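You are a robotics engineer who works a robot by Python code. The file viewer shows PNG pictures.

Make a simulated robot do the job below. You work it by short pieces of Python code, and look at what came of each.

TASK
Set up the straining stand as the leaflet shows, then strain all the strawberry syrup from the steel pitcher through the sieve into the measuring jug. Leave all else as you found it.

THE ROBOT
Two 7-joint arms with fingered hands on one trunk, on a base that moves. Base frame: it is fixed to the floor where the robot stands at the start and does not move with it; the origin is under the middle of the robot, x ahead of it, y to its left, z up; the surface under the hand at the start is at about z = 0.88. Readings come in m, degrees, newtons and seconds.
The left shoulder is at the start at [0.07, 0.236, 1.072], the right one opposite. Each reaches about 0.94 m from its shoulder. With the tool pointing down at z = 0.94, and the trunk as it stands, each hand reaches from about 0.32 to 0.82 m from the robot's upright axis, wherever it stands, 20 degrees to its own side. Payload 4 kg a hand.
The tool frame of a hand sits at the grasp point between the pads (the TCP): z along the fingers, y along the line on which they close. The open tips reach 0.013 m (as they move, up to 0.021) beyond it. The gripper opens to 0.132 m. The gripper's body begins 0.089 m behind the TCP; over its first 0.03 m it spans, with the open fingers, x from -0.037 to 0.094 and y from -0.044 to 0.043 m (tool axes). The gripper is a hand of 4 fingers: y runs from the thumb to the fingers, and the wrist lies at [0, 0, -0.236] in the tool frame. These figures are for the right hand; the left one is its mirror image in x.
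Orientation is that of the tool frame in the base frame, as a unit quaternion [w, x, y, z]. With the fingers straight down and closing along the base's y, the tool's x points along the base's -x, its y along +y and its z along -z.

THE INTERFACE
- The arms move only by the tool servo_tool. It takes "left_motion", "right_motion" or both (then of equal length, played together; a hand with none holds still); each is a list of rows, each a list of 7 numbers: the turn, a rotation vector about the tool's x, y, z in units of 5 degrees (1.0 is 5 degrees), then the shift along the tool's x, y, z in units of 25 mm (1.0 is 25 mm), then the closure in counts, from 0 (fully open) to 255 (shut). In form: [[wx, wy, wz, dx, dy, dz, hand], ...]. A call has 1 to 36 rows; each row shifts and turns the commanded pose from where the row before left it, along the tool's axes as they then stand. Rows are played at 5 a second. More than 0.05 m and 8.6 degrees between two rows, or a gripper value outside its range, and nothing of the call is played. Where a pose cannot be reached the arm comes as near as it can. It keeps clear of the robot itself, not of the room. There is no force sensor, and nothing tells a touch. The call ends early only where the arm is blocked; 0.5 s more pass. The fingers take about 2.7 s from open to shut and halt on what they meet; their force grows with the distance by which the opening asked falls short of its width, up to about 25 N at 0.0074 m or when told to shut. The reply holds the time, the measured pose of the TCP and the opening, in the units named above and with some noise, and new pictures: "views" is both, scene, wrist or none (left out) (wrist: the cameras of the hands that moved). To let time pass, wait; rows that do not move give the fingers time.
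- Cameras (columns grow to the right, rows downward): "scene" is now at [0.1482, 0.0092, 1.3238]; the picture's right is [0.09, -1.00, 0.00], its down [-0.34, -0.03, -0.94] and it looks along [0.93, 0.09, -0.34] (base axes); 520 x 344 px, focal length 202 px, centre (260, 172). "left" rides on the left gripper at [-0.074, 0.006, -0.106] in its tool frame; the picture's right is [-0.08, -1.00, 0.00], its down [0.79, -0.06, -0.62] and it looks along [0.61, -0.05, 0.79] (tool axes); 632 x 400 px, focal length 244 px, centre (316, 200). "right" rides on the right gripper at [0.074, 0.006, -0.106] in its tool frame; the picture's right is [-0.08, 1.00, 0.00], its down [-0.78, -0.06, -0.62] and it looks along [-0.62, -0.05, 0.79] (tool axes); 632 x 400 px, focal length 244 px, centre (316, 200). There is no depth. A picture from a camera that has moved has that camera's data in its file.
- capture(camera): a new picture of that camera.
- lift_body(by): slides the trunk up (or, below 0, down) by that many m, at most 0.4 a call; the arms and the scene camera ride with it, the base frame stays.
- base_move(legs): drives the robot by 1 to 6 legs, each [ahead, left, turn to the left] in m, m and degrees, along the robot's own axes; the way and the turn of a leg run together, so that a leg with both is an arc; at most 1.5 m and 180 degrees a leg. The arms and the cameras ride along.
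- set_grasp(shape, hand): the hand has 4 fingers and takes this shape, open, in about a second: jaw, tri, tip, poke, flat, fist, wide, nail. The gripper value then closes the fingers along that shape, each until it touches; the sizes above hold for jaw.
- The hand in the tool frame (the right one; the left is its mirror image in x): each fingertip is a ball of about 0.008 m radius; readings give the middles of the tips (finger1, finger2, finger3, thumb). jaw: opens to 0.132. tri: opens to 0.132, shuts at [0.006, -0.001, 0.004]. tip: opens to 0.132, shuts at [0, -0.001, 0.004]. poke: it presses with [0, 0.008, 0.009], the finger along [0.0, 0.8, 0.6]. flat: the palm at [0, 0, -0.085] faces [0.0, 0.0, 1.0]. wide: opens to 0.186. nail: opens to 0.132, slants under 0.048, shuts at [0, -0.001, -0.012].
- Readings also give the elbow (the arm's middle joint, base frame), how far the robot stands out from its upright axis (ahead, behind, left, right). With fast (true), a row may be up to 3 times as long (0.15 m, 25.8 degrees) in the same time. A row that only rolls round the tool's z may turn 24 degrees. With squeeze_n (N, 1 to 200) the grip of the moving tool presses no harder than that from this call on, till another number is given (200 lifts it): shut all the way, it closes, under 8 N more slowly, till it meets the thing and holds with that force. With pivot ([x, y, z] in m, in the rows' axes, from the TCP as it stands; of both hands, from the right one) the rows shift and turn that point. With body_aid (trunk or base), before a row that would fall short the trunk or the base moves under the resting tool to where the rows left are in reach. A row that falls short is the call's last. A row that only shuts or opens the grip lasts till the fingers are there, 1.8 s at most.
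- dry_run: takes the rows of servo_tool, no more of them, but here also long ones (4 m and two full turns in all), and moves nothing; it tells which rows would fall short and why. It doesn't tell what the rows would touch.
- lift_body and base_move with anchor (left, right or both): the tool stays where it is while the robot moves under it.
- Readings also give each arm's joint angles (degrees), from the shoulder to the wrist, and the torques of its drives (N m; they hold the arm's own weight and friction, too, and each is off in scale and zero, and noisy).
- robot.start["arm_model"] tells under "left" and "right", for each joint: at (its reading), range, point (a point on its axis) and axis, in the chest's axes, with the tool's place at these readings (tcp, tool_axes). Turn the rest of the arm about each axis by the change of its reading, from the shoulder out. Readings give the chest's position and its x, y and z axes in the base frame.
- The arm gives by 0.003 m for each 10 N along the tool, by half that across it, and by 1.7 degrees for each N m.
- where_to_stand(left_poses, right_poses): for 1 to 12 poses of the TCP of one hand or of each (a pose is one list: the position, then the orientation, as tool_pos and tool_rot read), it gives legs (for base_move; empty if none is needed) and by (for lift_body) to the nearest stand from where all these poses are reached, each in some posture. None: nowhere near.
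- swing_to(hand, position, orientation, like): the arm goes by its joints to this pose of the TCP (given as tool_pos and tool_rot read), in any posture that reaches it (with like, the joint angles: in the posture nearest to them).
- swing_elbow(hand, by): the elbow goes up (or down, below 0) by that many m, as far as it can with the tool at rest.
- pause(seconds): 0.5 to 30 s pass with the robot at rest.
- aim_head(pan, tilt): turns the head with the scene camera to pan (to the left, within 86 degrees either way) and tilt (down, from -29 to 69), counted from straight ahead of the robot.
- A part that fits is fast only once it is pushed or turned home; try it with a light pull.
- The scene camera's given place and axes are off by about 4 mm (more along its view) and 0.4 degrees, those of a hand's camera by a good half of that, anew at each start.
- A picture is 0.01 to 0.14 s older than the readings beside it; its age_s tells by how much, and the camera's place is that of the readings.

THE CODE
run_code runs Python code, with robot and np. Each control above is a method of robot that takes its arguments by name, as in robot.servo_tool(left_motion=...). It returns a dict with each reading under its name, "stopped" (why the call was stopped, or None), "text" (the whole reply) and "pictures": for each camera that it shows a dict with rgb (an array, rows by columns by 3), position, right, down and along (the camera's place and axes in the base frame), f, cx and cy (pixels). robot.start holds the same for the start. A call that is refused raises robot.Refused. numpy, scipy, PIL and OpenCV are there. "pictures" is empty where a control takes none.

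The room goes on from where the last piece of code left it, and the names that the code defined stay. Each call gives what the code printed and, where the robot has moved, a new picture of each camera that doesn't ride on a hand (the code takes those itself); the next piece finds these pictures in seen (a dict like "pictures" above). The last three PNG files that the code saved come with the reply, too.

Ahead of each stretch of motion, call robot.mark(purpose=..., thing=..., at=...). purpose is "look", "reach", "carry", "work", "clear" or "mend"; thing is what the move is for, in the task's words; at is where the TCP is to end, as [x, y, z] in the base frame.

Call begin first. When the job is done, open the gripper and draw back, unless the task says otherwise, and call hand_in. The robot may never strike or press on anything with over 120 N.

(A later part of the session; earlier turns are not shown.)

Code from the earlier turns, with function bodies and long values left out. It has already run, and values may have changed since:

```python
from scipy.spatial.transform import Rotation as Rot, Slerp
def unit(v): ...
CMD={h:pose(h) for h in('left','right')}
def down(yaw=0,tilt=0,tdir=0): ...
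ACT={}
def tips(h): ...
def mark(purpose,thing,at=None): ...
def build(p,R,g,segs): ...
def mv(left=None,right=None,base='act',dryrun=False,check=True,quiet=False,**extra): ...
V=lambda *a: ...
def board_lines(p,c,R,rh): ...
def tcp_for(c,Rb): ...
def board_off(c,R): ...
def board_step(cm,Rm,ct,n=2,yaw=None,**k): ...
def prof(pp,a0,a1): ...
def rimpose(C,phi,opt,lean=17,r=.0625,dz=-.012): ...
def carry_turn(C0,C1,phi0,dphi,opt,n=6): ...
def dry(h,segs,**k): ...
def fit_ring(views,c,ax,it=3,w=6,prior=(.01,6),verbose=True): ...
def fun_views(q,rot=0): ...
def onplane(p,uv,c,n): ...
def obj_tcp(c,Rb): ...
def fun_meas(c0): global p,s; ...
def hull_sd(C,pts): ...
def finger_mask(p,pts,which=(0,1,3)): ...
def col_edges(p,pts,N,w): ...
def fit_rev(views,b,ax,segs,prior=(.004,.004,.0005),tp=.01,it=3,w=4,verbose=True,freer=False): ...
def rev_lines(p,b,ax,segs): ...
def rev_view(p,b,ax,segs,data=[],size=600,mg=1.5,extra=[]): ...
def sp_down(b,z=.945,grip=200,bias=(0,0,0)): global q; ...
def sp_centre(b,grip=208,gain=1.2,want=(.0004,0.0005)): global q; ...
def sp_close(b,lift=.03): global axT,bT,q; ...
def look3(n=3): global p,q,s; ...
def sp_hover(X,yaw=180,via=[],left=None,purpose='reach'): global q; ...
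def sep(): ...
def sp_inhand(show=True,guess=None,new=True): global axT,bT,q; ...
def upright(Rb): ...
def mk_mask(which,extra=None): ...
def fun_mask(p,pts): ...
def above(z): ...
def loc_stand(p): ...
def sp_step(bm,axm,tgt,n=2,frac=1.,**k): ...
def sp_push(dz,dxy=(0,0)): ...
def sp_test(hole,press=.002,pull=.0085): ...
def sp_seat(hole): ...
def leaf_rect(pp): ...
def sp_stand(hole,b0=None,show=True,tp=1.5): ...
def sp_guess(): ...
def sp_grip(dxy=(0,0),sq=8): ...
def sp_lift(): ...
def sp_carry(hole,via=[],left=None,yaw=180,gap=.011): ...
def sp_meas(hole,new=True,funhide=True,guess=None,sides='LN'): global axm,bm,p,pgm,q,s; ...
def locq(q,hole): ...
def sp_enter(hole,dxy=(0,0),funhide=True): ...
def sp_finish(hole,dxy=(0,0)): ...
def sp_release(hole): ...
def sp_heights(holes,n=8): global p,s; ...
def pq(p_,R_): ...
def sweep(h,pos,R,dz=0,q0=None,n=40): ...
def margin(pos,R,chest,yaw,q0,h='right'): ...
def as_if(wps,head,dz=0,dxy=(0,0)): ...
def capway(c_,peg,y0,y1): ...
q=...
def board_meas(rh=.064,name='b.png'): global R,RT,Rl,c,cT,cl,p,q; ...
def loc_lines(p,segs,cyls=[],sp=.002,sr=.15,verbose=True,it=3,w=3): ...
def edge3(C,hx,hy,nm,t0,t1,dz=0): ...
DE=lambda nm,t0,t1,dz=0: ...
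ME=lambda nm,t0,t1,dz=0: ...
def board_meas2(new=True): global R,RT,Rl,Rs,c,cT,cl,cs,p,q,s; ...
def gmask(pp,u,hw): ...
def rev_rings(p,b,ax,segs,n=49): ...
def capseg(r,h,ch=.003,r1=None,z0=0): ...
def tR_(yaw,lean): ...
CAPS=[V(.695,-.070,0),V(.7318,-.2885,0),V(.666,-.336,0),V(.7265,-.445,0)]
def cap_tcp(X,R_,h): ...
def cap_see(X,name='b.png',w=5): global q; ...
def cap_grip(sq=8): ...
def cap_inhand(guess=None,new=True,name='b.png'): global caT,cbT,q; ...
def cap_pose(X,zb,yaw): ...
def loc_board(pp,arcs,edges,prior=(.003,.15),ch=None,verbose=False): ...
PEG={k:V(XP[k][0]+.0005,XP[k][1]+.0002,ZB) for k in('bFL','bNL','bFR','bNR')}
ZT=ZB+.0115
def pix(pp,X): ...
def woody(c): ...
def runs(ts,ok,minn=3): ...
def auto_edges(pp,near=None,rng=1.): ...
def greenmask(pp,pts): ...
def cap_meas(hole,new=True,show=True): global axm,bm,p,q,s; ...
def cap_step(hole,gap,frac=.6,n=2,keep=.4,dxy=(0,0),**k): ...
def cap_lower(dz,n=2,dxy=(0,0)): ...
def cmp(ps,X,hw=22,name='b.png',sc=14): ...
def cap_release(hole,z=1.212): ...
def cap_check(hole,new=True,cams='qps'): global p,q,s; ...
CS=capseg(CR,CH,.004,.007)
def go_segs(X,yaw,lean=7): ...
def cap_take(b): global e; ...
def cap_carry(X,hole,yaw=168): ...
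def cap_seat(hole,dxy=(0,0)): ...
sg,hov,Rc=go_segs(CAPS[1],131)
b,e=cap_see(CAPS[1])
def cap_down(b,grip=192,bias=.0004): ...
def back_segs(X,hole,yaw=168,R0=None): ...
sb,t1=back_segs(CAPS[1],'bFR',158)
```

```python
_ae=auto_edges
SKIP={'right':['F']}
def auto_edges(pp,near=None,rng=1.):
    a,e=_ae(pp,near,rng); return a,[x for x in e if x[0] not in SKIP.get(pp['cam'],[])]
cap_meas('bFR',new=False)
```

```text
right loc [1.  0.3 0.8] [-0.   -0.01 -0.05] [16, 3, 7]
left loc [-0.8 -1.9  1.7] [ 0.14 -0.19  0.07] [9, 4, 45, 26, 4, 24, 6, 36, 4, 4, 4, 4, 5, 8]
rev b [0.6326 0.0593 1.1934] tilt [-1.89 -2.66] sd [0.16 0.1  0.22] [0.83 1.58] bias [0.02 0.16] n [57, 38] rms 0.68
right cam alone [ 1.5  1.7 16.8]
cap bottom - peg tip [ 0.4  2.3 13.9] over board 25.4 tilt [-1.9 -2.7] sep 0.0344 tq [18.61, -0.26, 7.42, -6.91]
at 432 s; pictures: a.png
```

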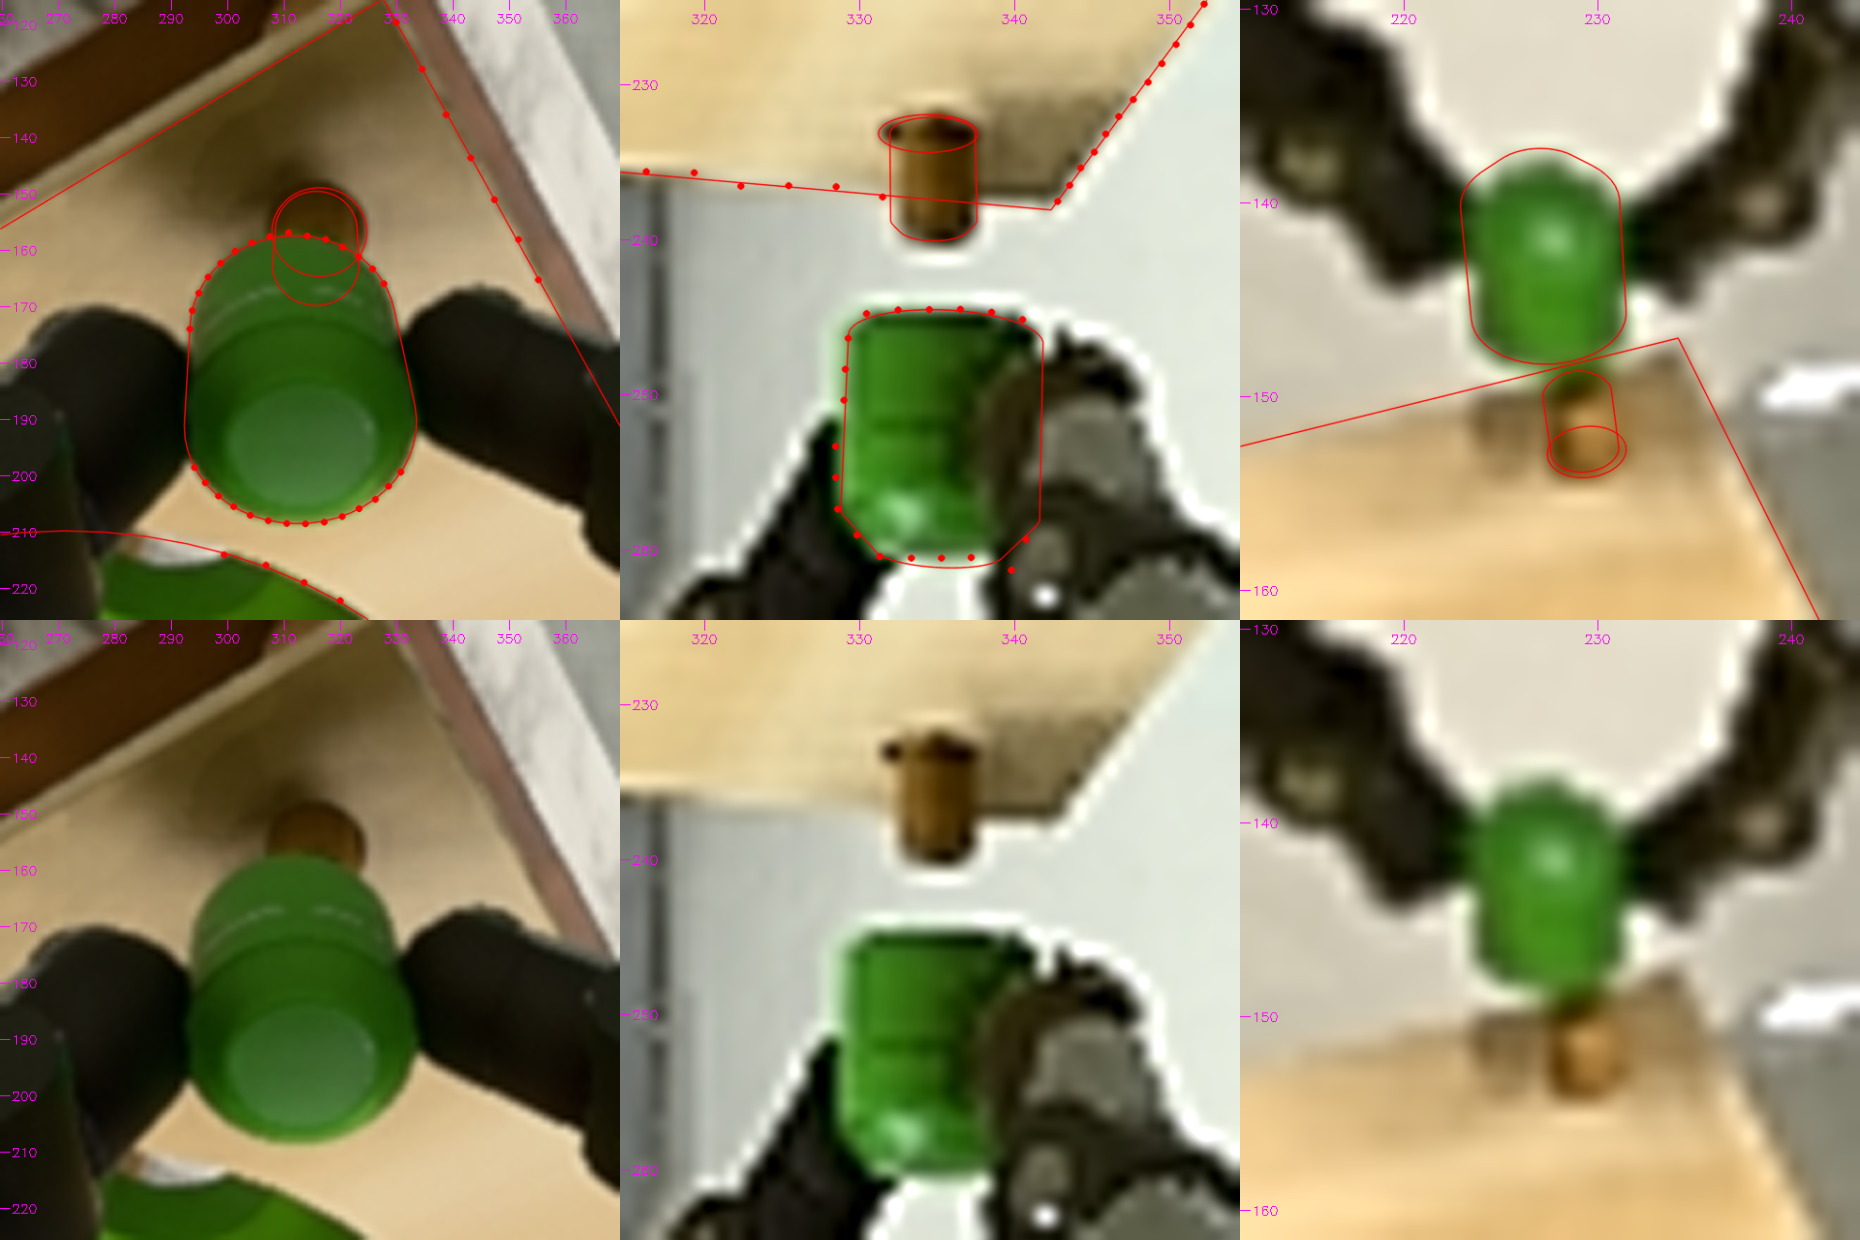

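```python
cap_step('bFR',.0025,frac=.4,keep=.6,dxy=(0,.0002))
cap_meas('bFR')
```

```text
shift [ -0.1  -1.8 -11.4]
right 2 rows t=433.1 at [0.6338 0.0559 1.1866] err [ 1.4 -0.9 -0.3] mm [-0.01 -0.1   0.08] open 0.0177
   q [135.7, 23.2, -124.9, 98.2, -73.2, 33.7, -80.2] tq [19.38, -0.17, 7.21, -7.06, 0.07, -0.14, 0.04] elbow [0.4332, -0.1663, 1.5406]
right loc [-0.8  1.2  0.3] [-0.    0.   -0.13] [18, 8, 4]
left loc [-0.3 -1.8  1.5] [ 0.09 -0.11  0.01] [10, 4, 45, 25, 4, 24, 6, 36, 4, 4, 5, 8]
rev b [0.6324 0.0567 1.1811] tilt [-0.8  -1.44] sd [0.16 0.11 0.18] [0.91 1.65] bias [-0.11 -0.03] n [56, 37] rms 0.65
right cam alone [ 0.7 -0.9  3.3]
cap bottom - peg tip [-0.  -0.6  1.6] over board 13.1 tilt [-0.8 -1.4] sep 0.0344 tq [19.38, -0.17, 7.21, -7.06]
at 433 s; pictures: scene, a.png
```

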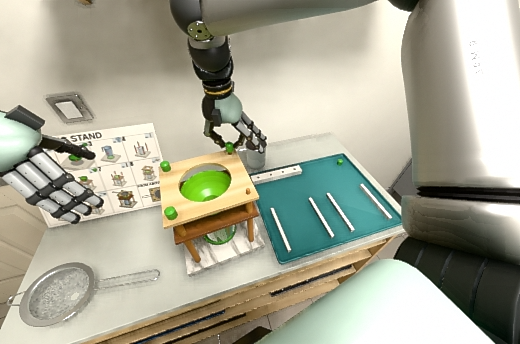

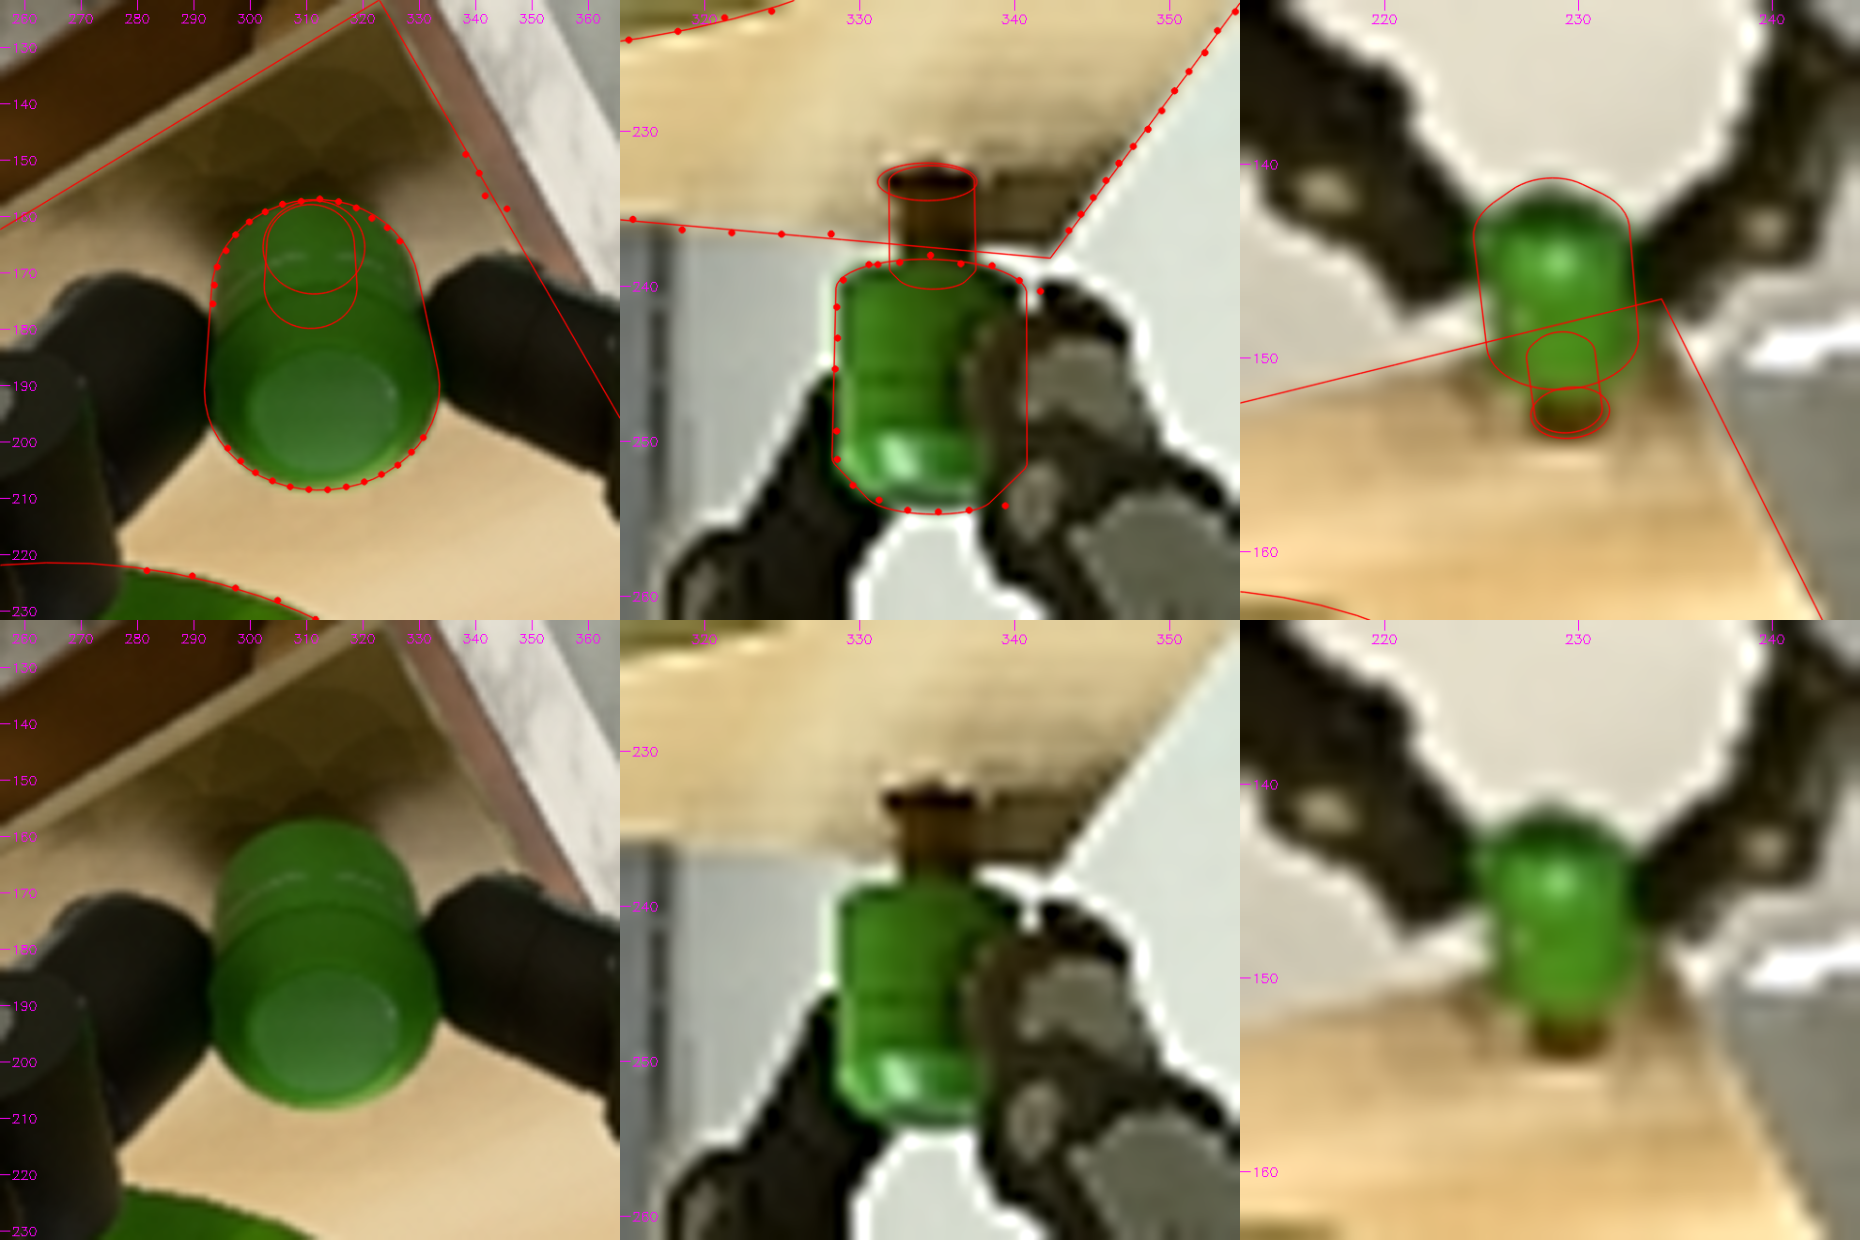

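```python
ok=cap_seat('bFR',(0,.0006))
```

```text
right 2 rows t=434.0 at [0.6326 0.0562 1.1795] err [ 0.3 -1.2 -0.3] mm [-0.18 -0.18  0.03] open 0.0177
   q [135.1, 23.4, -124.8, 98.9, -72.7, 32.9, -79.5] tq [19.33, -0.3, 7.44, -6.64, 0.05, -0.13, 0.14] elbow [0.4334, -0.1665, 1.5348]
right loc [0.1 1.5 1. ] [ 0.   -0.01  0.01] [17, 9]
left loc [ 0.4 -1.7  1.6] [ 0.09 -0.06 -0.04] [10, 4, 45, 24, 4, 24, 6, 36, 4, 4, 5, 6]
rev b [0.6315 0.0573 1.174 ] tilt [-5.71  0.97] sd [0.19 0.13 0.19] [1.15 2.02] bias [-0.17 -0.02] n [56, 30] rms 0.82
right cam alone [ 0.6 -0.7 -3.1]
cap bottom - peg tip [ 0.2 -0.5 -5.5] over board 6.0 tilt [-5.7  1. ] sep 0.0344 tq [19.33, -0.3, 7.44, -6.64]
right 2 rows t=434.8 at [0.6336 0.0567 1.173 ] err [ 1.3 -0.8  2. ] mm [-0.11 -0.18  0.07] open 0.018
   q [134.3, 23.5, -124.8, 99.0, -72.3, 32.0, -79.0] tq [16.7, -1.16, 6.05, -5.92, 0.22, 0.17, 0.03] elbow [0.4398, -0.1627, 1.5336]
right loc [0.1 1.6 1.4] [ 0.01 -0.04 -0.  ] [18, 8]
left loc [ 1.5 -0.7  1.5] [-0.02 -0.09  0.01] [10, 4, 52, 19, 4, 24, 6, 36, 4, 4, 4, 4]
rev b [0.6326 0.0579 1.1685] tilt [-1.99  0.47] sd [0.18 0.11 0.19] [1.02 1.89] bias [0.17 0.17] n [58, 31] rms 0.53
right cam alone [ 1.  -0.1 -9. ]
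cap bottom - peg tip [  0.5   0.2 -11. ] over board 0.5 tilt [-2.   0.5] sep 0.0344 tq [16.7, -1.16, 6.05, -5.92]
right tip open 0.018 [[0.0232, 0.0919, -0.0039], [0.0006, 0.0161, 0.0055], [-0.0228, 0.0869, -0.0009], [-0.0001, -0.0182, 0.0032]]
at 435 s; pictures: scene, a.png
```

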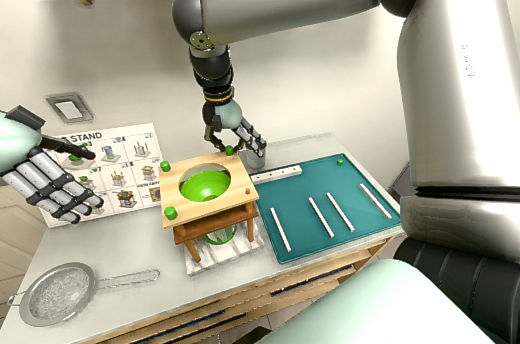

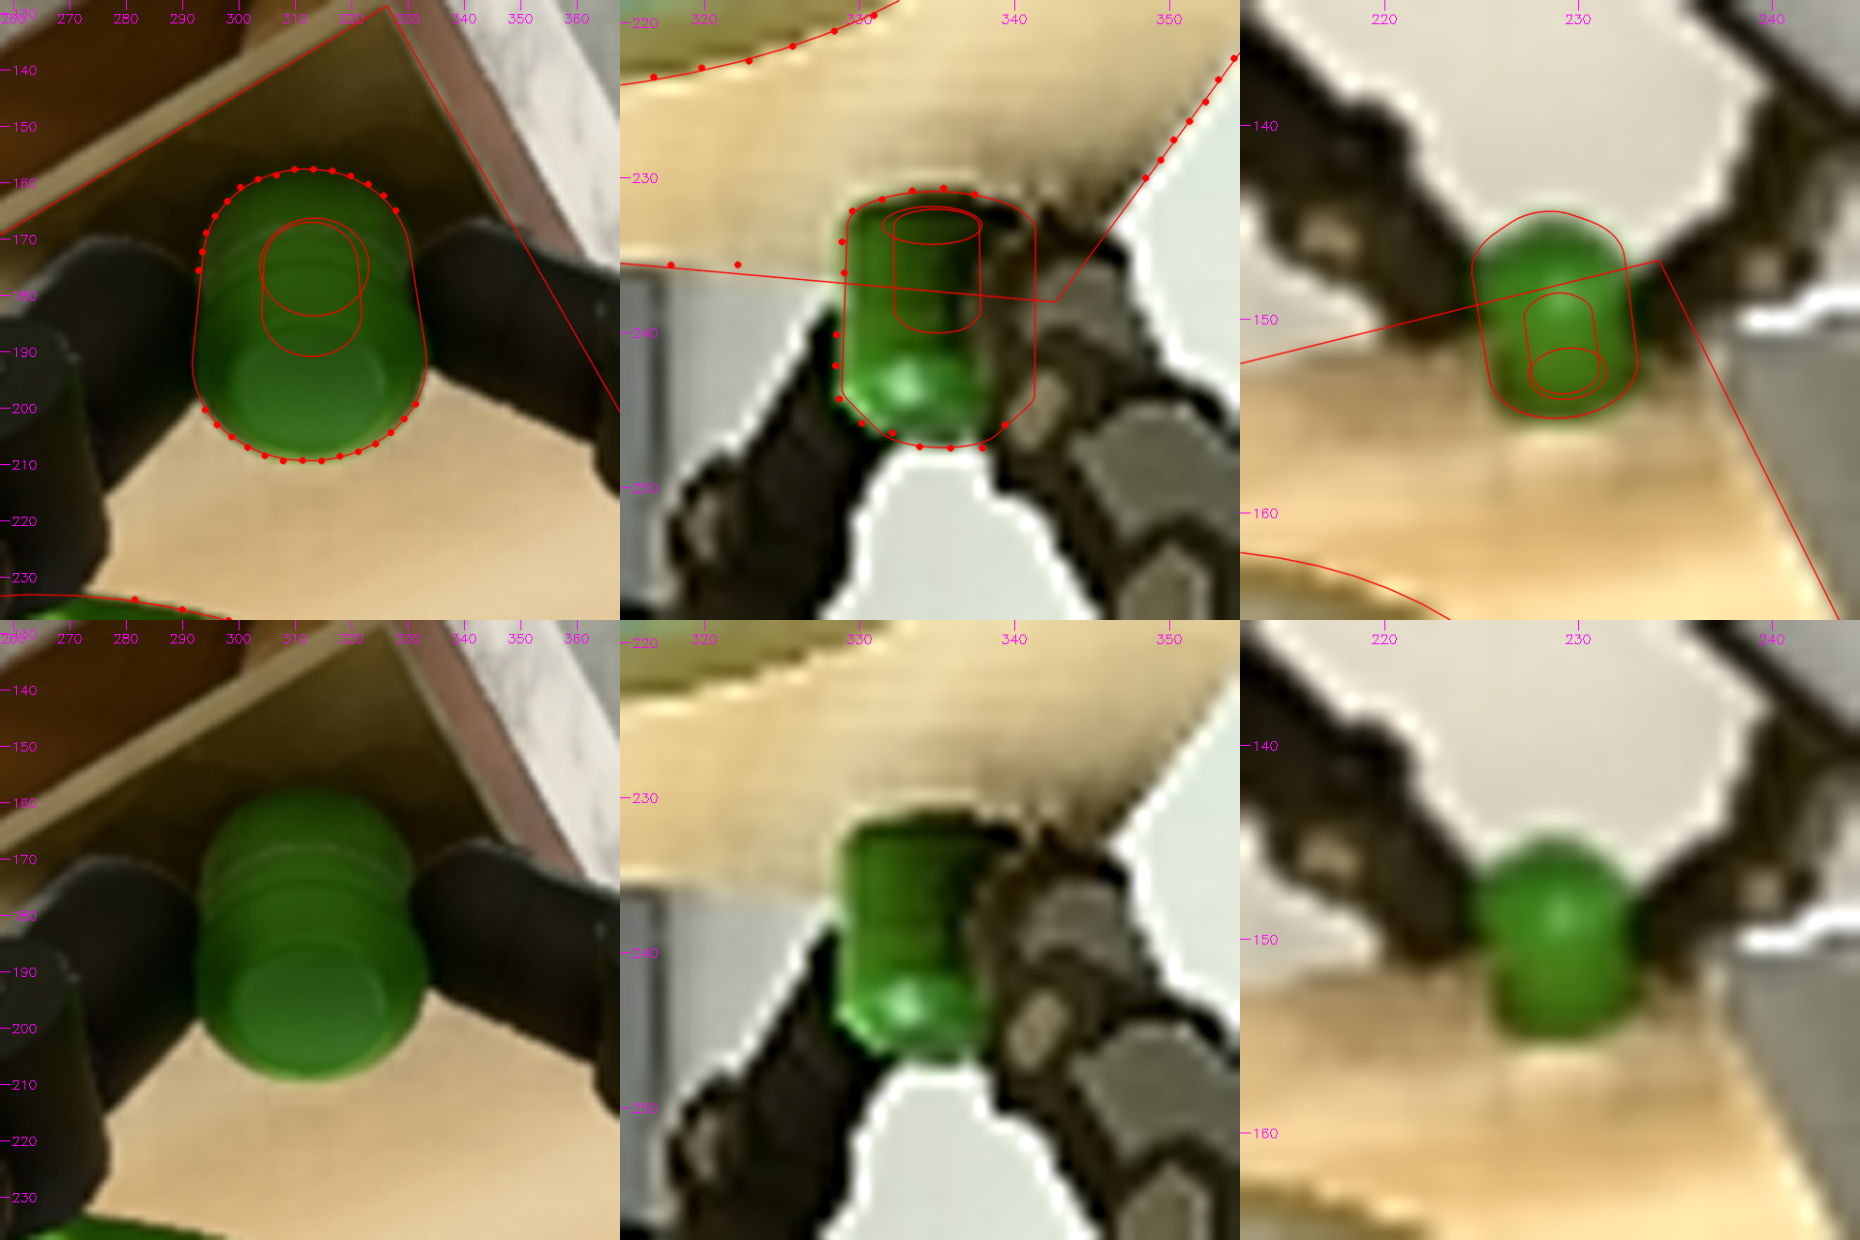

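```python
cap_release('bFR'); cap_check('bFR')
def go_segs2(X,yaw,lean=7):
    Rc=tR_(yaw,lean); hov=cap_tcp(X,Rc,.935)
    return [([(V(.645,-.04,1.212),tR_(150,7)),(V(.69,-.28,1.07),down(115,7,-35)),(hov+[0,0.008,.035],Rc),(hov,Rc,178)],dict(v=.045,rad=.06))],hov,Rc
sg,hov,Rc=go_segs2(CAPS[3],93)
print(dry('right',sg+[[(cap_tcp(CAPS[3],Rc,.9),)]]))
sb,t1=back_segs(CAPS[3],'bNR',160,R0=Rc)
print(dry('right',[(sg[0][0],dict(v=.1,w=20)),[(cap_tcp(CAPS[3],Rc,.9),)],(sb[0][0],dict(v=.06,w=12)),[(t1-[0,0,.03],)]]))
```

```text
right 5 rows t=437.1 at [0.6333 0.0559 1.2128] err [ 1.  -1.5  0.8] mm [-0.05 -0.09  0.07] open 0.0404
   q [138.5, 22.1, -125.4, 96.2, -74.6, 37.1, -82.3] tq [18.84, -0.75, 6.78, -7.63, -0.04, -0.09, 0.06] elbow [0.42, -0.161, 1.5487]
right tip open 0.0404 [[0.023, 0.1016, -0.0119], [-0.0002, 0.0288, 0.005], [-0.0234, 0.1007, -0.0112], [-0.0003, -0.0295, 0.0026]]
right loc [0.  1.5 0. ] [ 0.01  0.01 -0.11] [25, 18, 8]
left loc [ 1.1 -1.5  2.4] [ 0.16 -0.02  0.04] [10, 55, 24, 4, 24, 6, 36, 4, 4, 4, 5, 5]
scene loc [20.2  1.2 13.2] [-0.09  2.22 -0.01] [4, 32, 7, 4, 28, 37, 4, 4, 18, 4, 4, 20]
rev b [0.6323 0.0577 1.1555] tilt [-0.53  0.51] sd [0.17 0.14 0.17] [0.62 0.84] bias [ 0.05 -0.1  -0.02] n [87, 51, 30] rms 0.54
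bFR cap bottom - seat [-0.3  0.1  0.5]
(17, 'every row is in reach')
(24, 'every row is in reach')
at 437 s; pictures: scene, a.png
```

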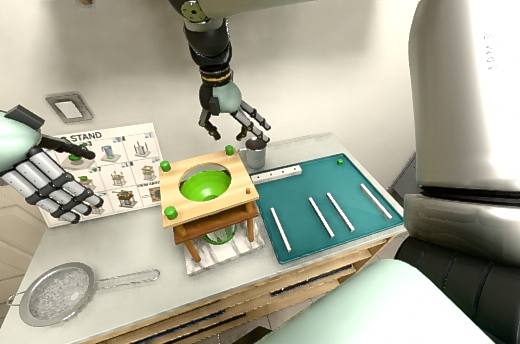

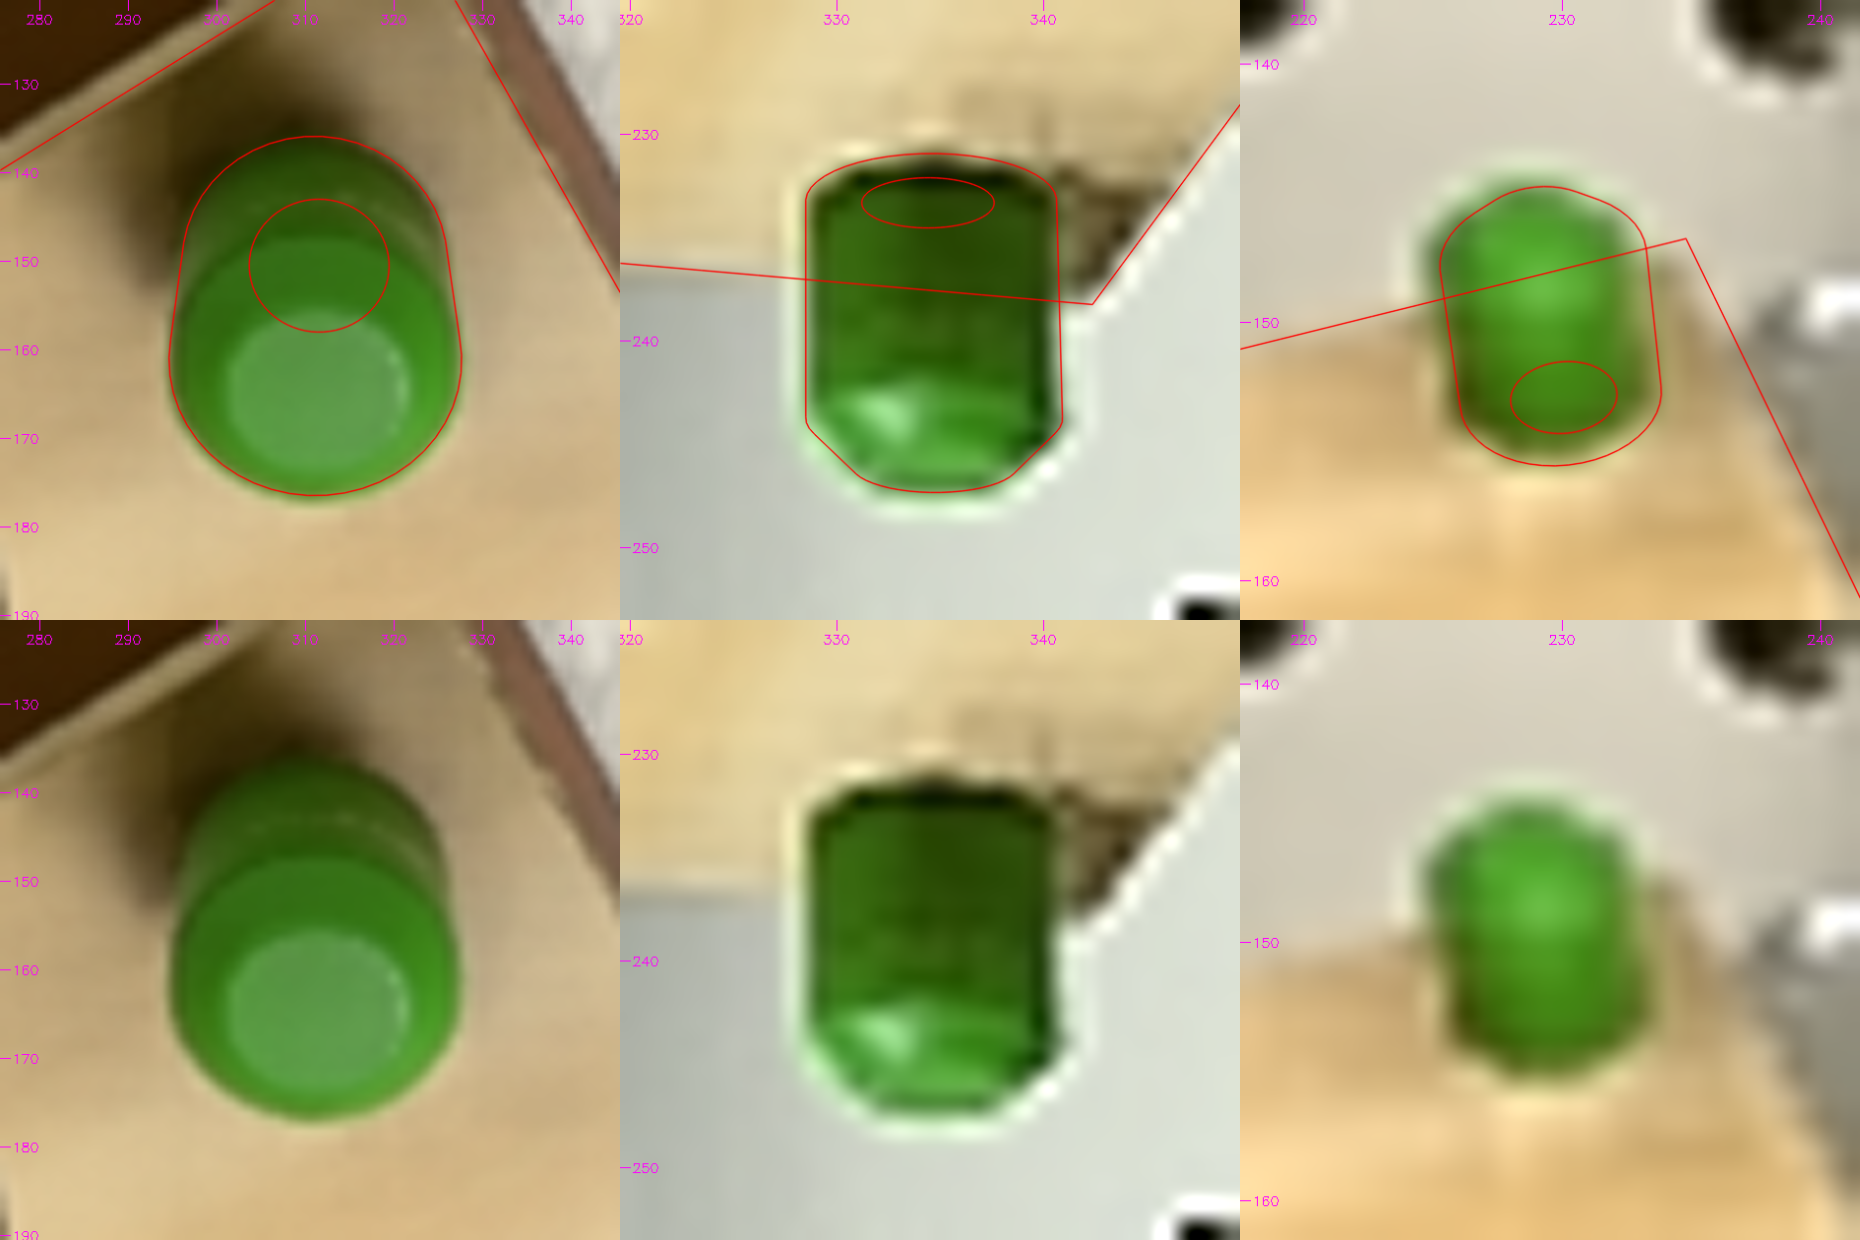

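```python
mark('reach','green cap',hov)
mv(right=sg,base='cmd',squeeze_n=200); tips('right')
b,e=cap_see(CAPS[3])
```

```text
right 15 rows t=441.3 at [ 0.7256 -0.4439  0.9383] err [-0.8  0.6 -0.8] mm [0.32 0.15 0.22] open 0.0407
   q [96.5, 50.7, -132.4, 37.5, -68.3, 24.8, -91.0] tq [20.3, -1.61, 3.67, -6.61, 0.01, -0.03, 0.1] elbow [0.4563, -0.3016, 1.3141]
right tip open 0.0407 [[0.023, 0.1016, -0.0119], [-0.0002, 0.0288, 0.005], [-0.0227, 0.1012, -0.0098], [-0.0003, -0.0295, 0.0026]]
rev b [ 0.725  -0.4461  0.887 ] tilt [0. 0.] sd [0.07 0.21 0.49] [0.01 0.01] bias [0.01] n [87] rms 0.67
cap waist in tool [-2.3  0.7 38.3]
at 441 s; pictures: scene, b.png
```

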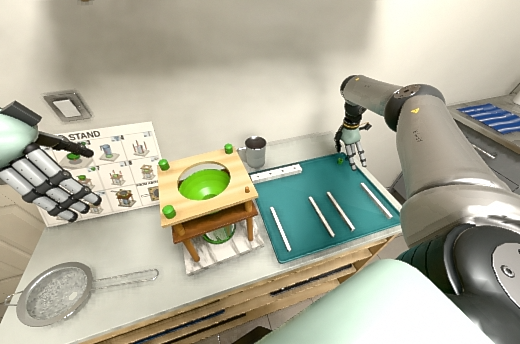

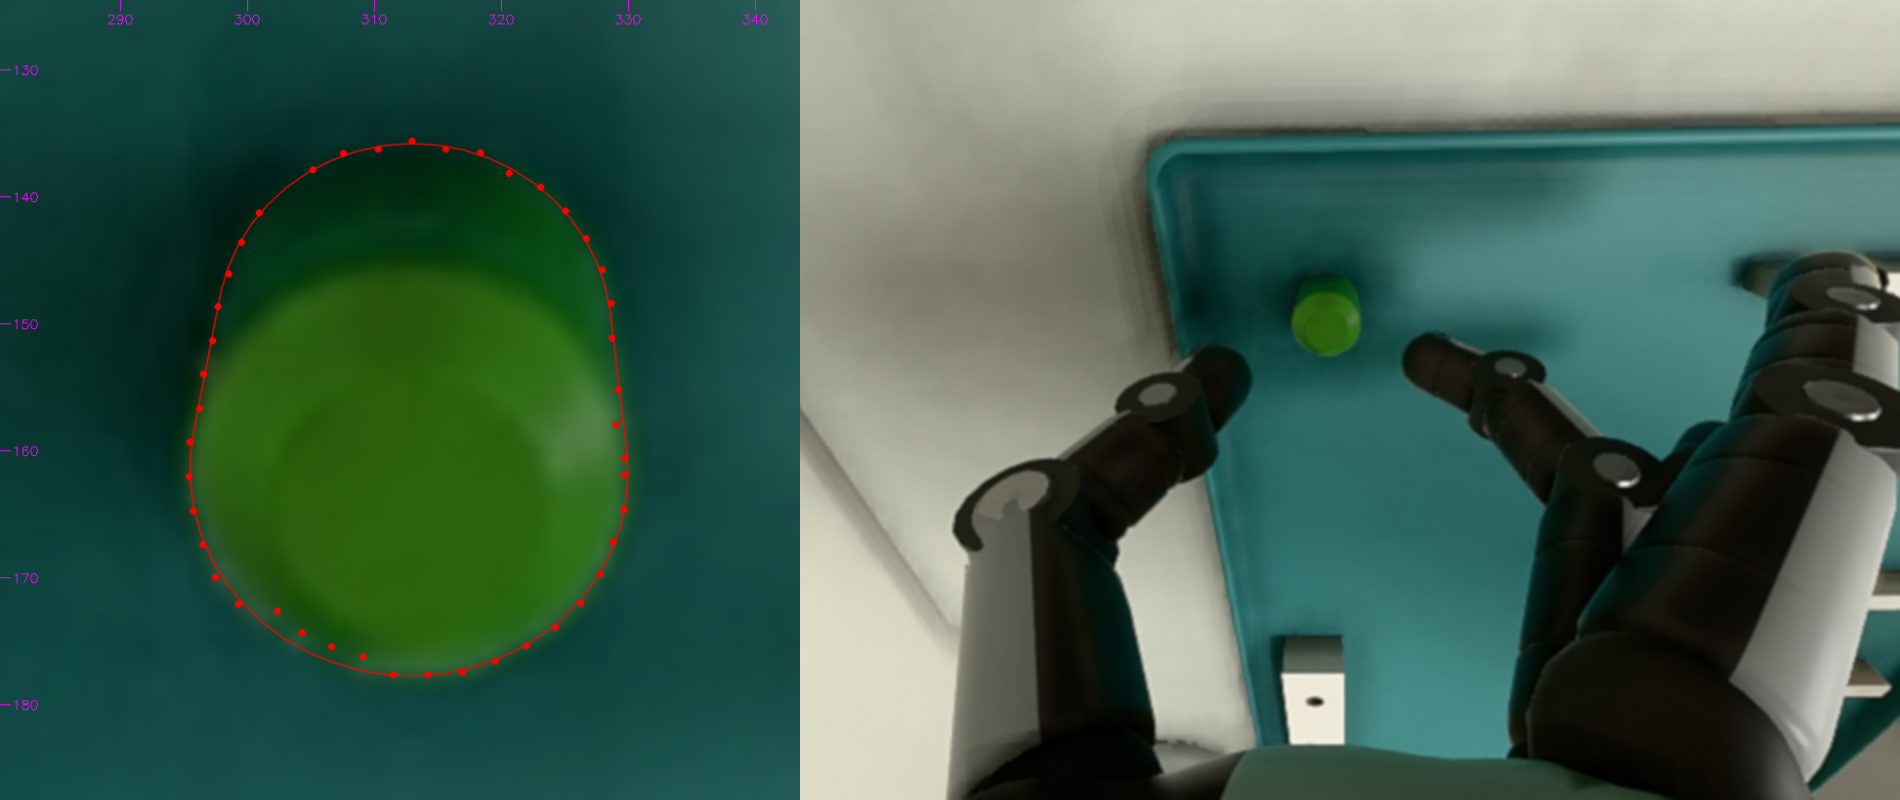

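```python
ok=cap_take(b)
```

```text
right 3 rows t=442.4 at [ 0.7267 -0.4446  0.9044] err [ 1.6  1.2 -0.3] mm [0.3  0.21 0.15] open 0.0284
   q [89.7, 48.4, -132.1, 33.0, -63.5, 27.5, -89.5] tq [20.22, -0.08, 2.86, -7.07, 0.11, -0.04, 0.02] elbow [0.4613, -0.2926, 1.2914]
right tip open 0.0284 [[0.0229, 0.0972, -0.0078], [0.0, 0.0165, 0.0029], [-0.0229, 0.0974, -0.009], [-0.0002, -0.0229, 0.0024]]
rev b [ 0.7275 -0.446   0.887 ] tilt [ 0. -0.] sd [0.07 0.25 0.47] [0.01 0.01] bias [0.01] n [71] rms 0.63
cap waist in tool [ 0.9 -0.7  4.6]
right 4 rows t=444.0 at [ 0.7269 -0.4445  0.9044] err [ 1.9  1.3 -0.3] mm [0.28 0.22 0.18] open 0.0211
   q [89.7, 48.4, -132.1, 33.0, -63.5, 27.5, -89.5] tq [20.69, -0.07, 3.14, -6.94, 0.05, -0.1, 0.07] elbow [0.4613, -0.2926, 1.2914]
right tip open 0.0211 [[0.0235, 0.0888, -0.002], [0.0003, 0.0154, 0.0031], [-0.0231, 0.0886, -0.0022], [-0.0007, -0.0189, 0.0036]]
sep 0.03431821673688771
right 3 rows t=445.1 at [ 0.7273 -0.4435  0.9269] err [ 2.3  2.3 -1.7] mm [0.31 0.21 0.26] open 0.0211
   q [93.6, 49.9, -131.9, 35.8, -66.3, 25.6, -90.5] tq [20.41, -0.56, 3.85, -6.42, 0.02, -0.22, 0.14] elbow [0.4583, -0.2969, 1.3093]
right tip open 0.0211 [[0.0233, 0.0782, 0.0033], [0.0003, 0.0154, 0.0031], [-0.0236, 0.0793, 0.0037], [-0.0007, -0.0189, 0.0036]]
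rev b [ 0.727  -0.445   0.9227] tilt [-0.83  1.03] sd [0.12 0.63 1.05] [3.34 0.75] bias [-0.77] n [48] rms 0.77
waist in tool [1.  0.4 4.4] axis in tool [5.6 1. ] world tilt [-0.8  1. ] sep 0.0343
at 445 s; pictures: scene, b.png
```

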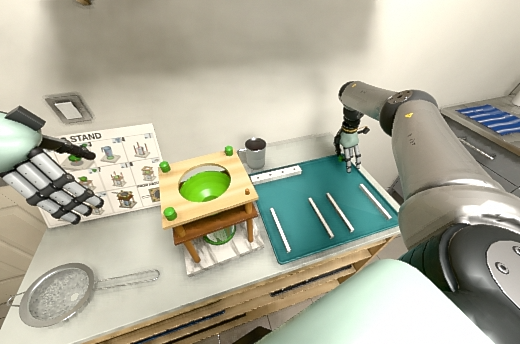

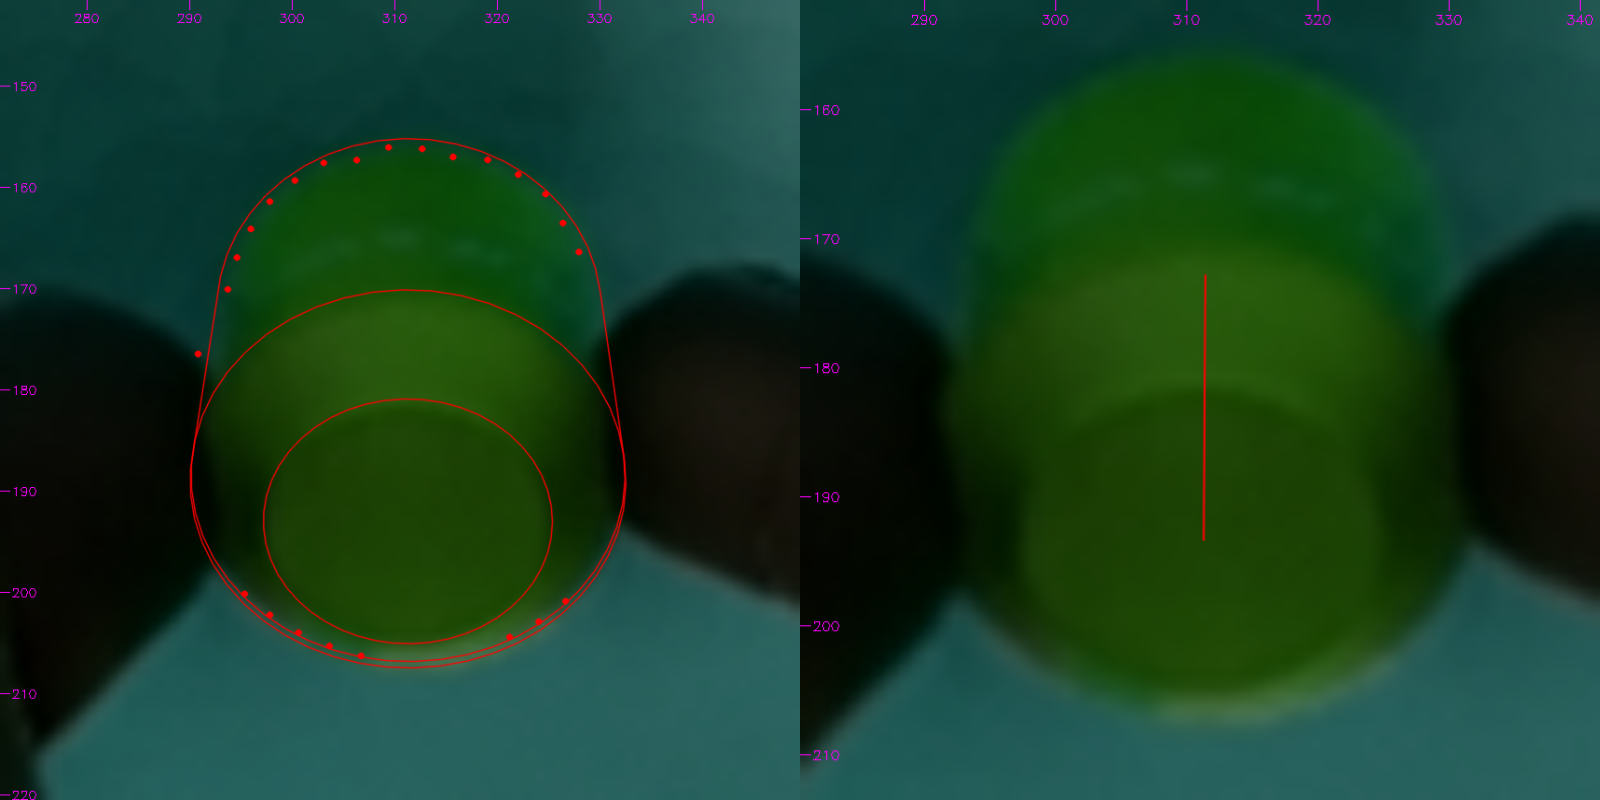

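```python
caT=unit(V(np.sin(np.radians(5)),0,-1)); cbT=V(.0007,.0003,.0048); SKIP={}
sb,t1=back_segs(CAPS[3],'bNR',150)
for x in build(*CMD['right'],255,sb): print(x[0].round(3),end=' ')
cap_carry(CAPS[3],'bNR',150)
```

```text
[ 0.715 -0.431  0.942] [ 0.696 -0.402  0.969] [ 0.677 -0.372  0.997] [ 0.657 -0.343  1.024] [ 0.638 -0.313  1.051] [ 0.619 -0.281  1.075] [ 0.601 -0.247  1.097] [ 0.584 -0.212  1.118] [ 0.566 -0.177  1.138] [ 0.548 -0.142  1.159] [ 0.53  -0.106  1.18 ] [ 0.513 -0.071  1.201] [ 0.497 -0.035  1.217] [0.488 0.007 1.218] [0.484 0.038 1.211] [0.482 0.046 1.198] right 16 rows t=449.4 at [0.4833 0.0441 1.1973] err [ 1.  -2.4 -0.9] mm [0.22 0.06 0.06] open 0.0209
   q [145.2, 33.2, -115.0, 129.3, -70.6, 35.8, -47.6] tq [13.65, -1.08, 6.24, -7.51, -0.05, -0.04, 0.03] elbow [0.3828, -0.2275, 1.5588]
right tip open 0.0209 [[0.0233, 0.0782, 0.0033], [0.0003, 0.0154, 0.0031], [-0.0235, 0.078, 0.0031], [-0.0006, -0.0179, 0.004]]
right loc [-0.3  3.3 -1.7] [-0.01  0.01 -0.57] [20, 2, 12]
left loc [ 1.2 -1.3  1.8] [0.04 0.03 0.05] [69, 24, 4, 24, 6, 36, 4, 26]
rev b [0.4842 0.0471 1.1911] tilt [-0.93 -0.36] sd [0.16 0.13 0.21] [1.17 1.58] bias [-0.43  0.11] n [54, 30] rms 0.66
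right cam alone [ 1.   1.7 11.3]
cap bottom - peg tip [ 1.3  1.5 11.6] over board 23.1 tilt [-0.9 -0.4] sep 0.0333 tq [13.65, -1.08, 6.24, -7.51]
at 449 s; pictures: scene, a.png
```

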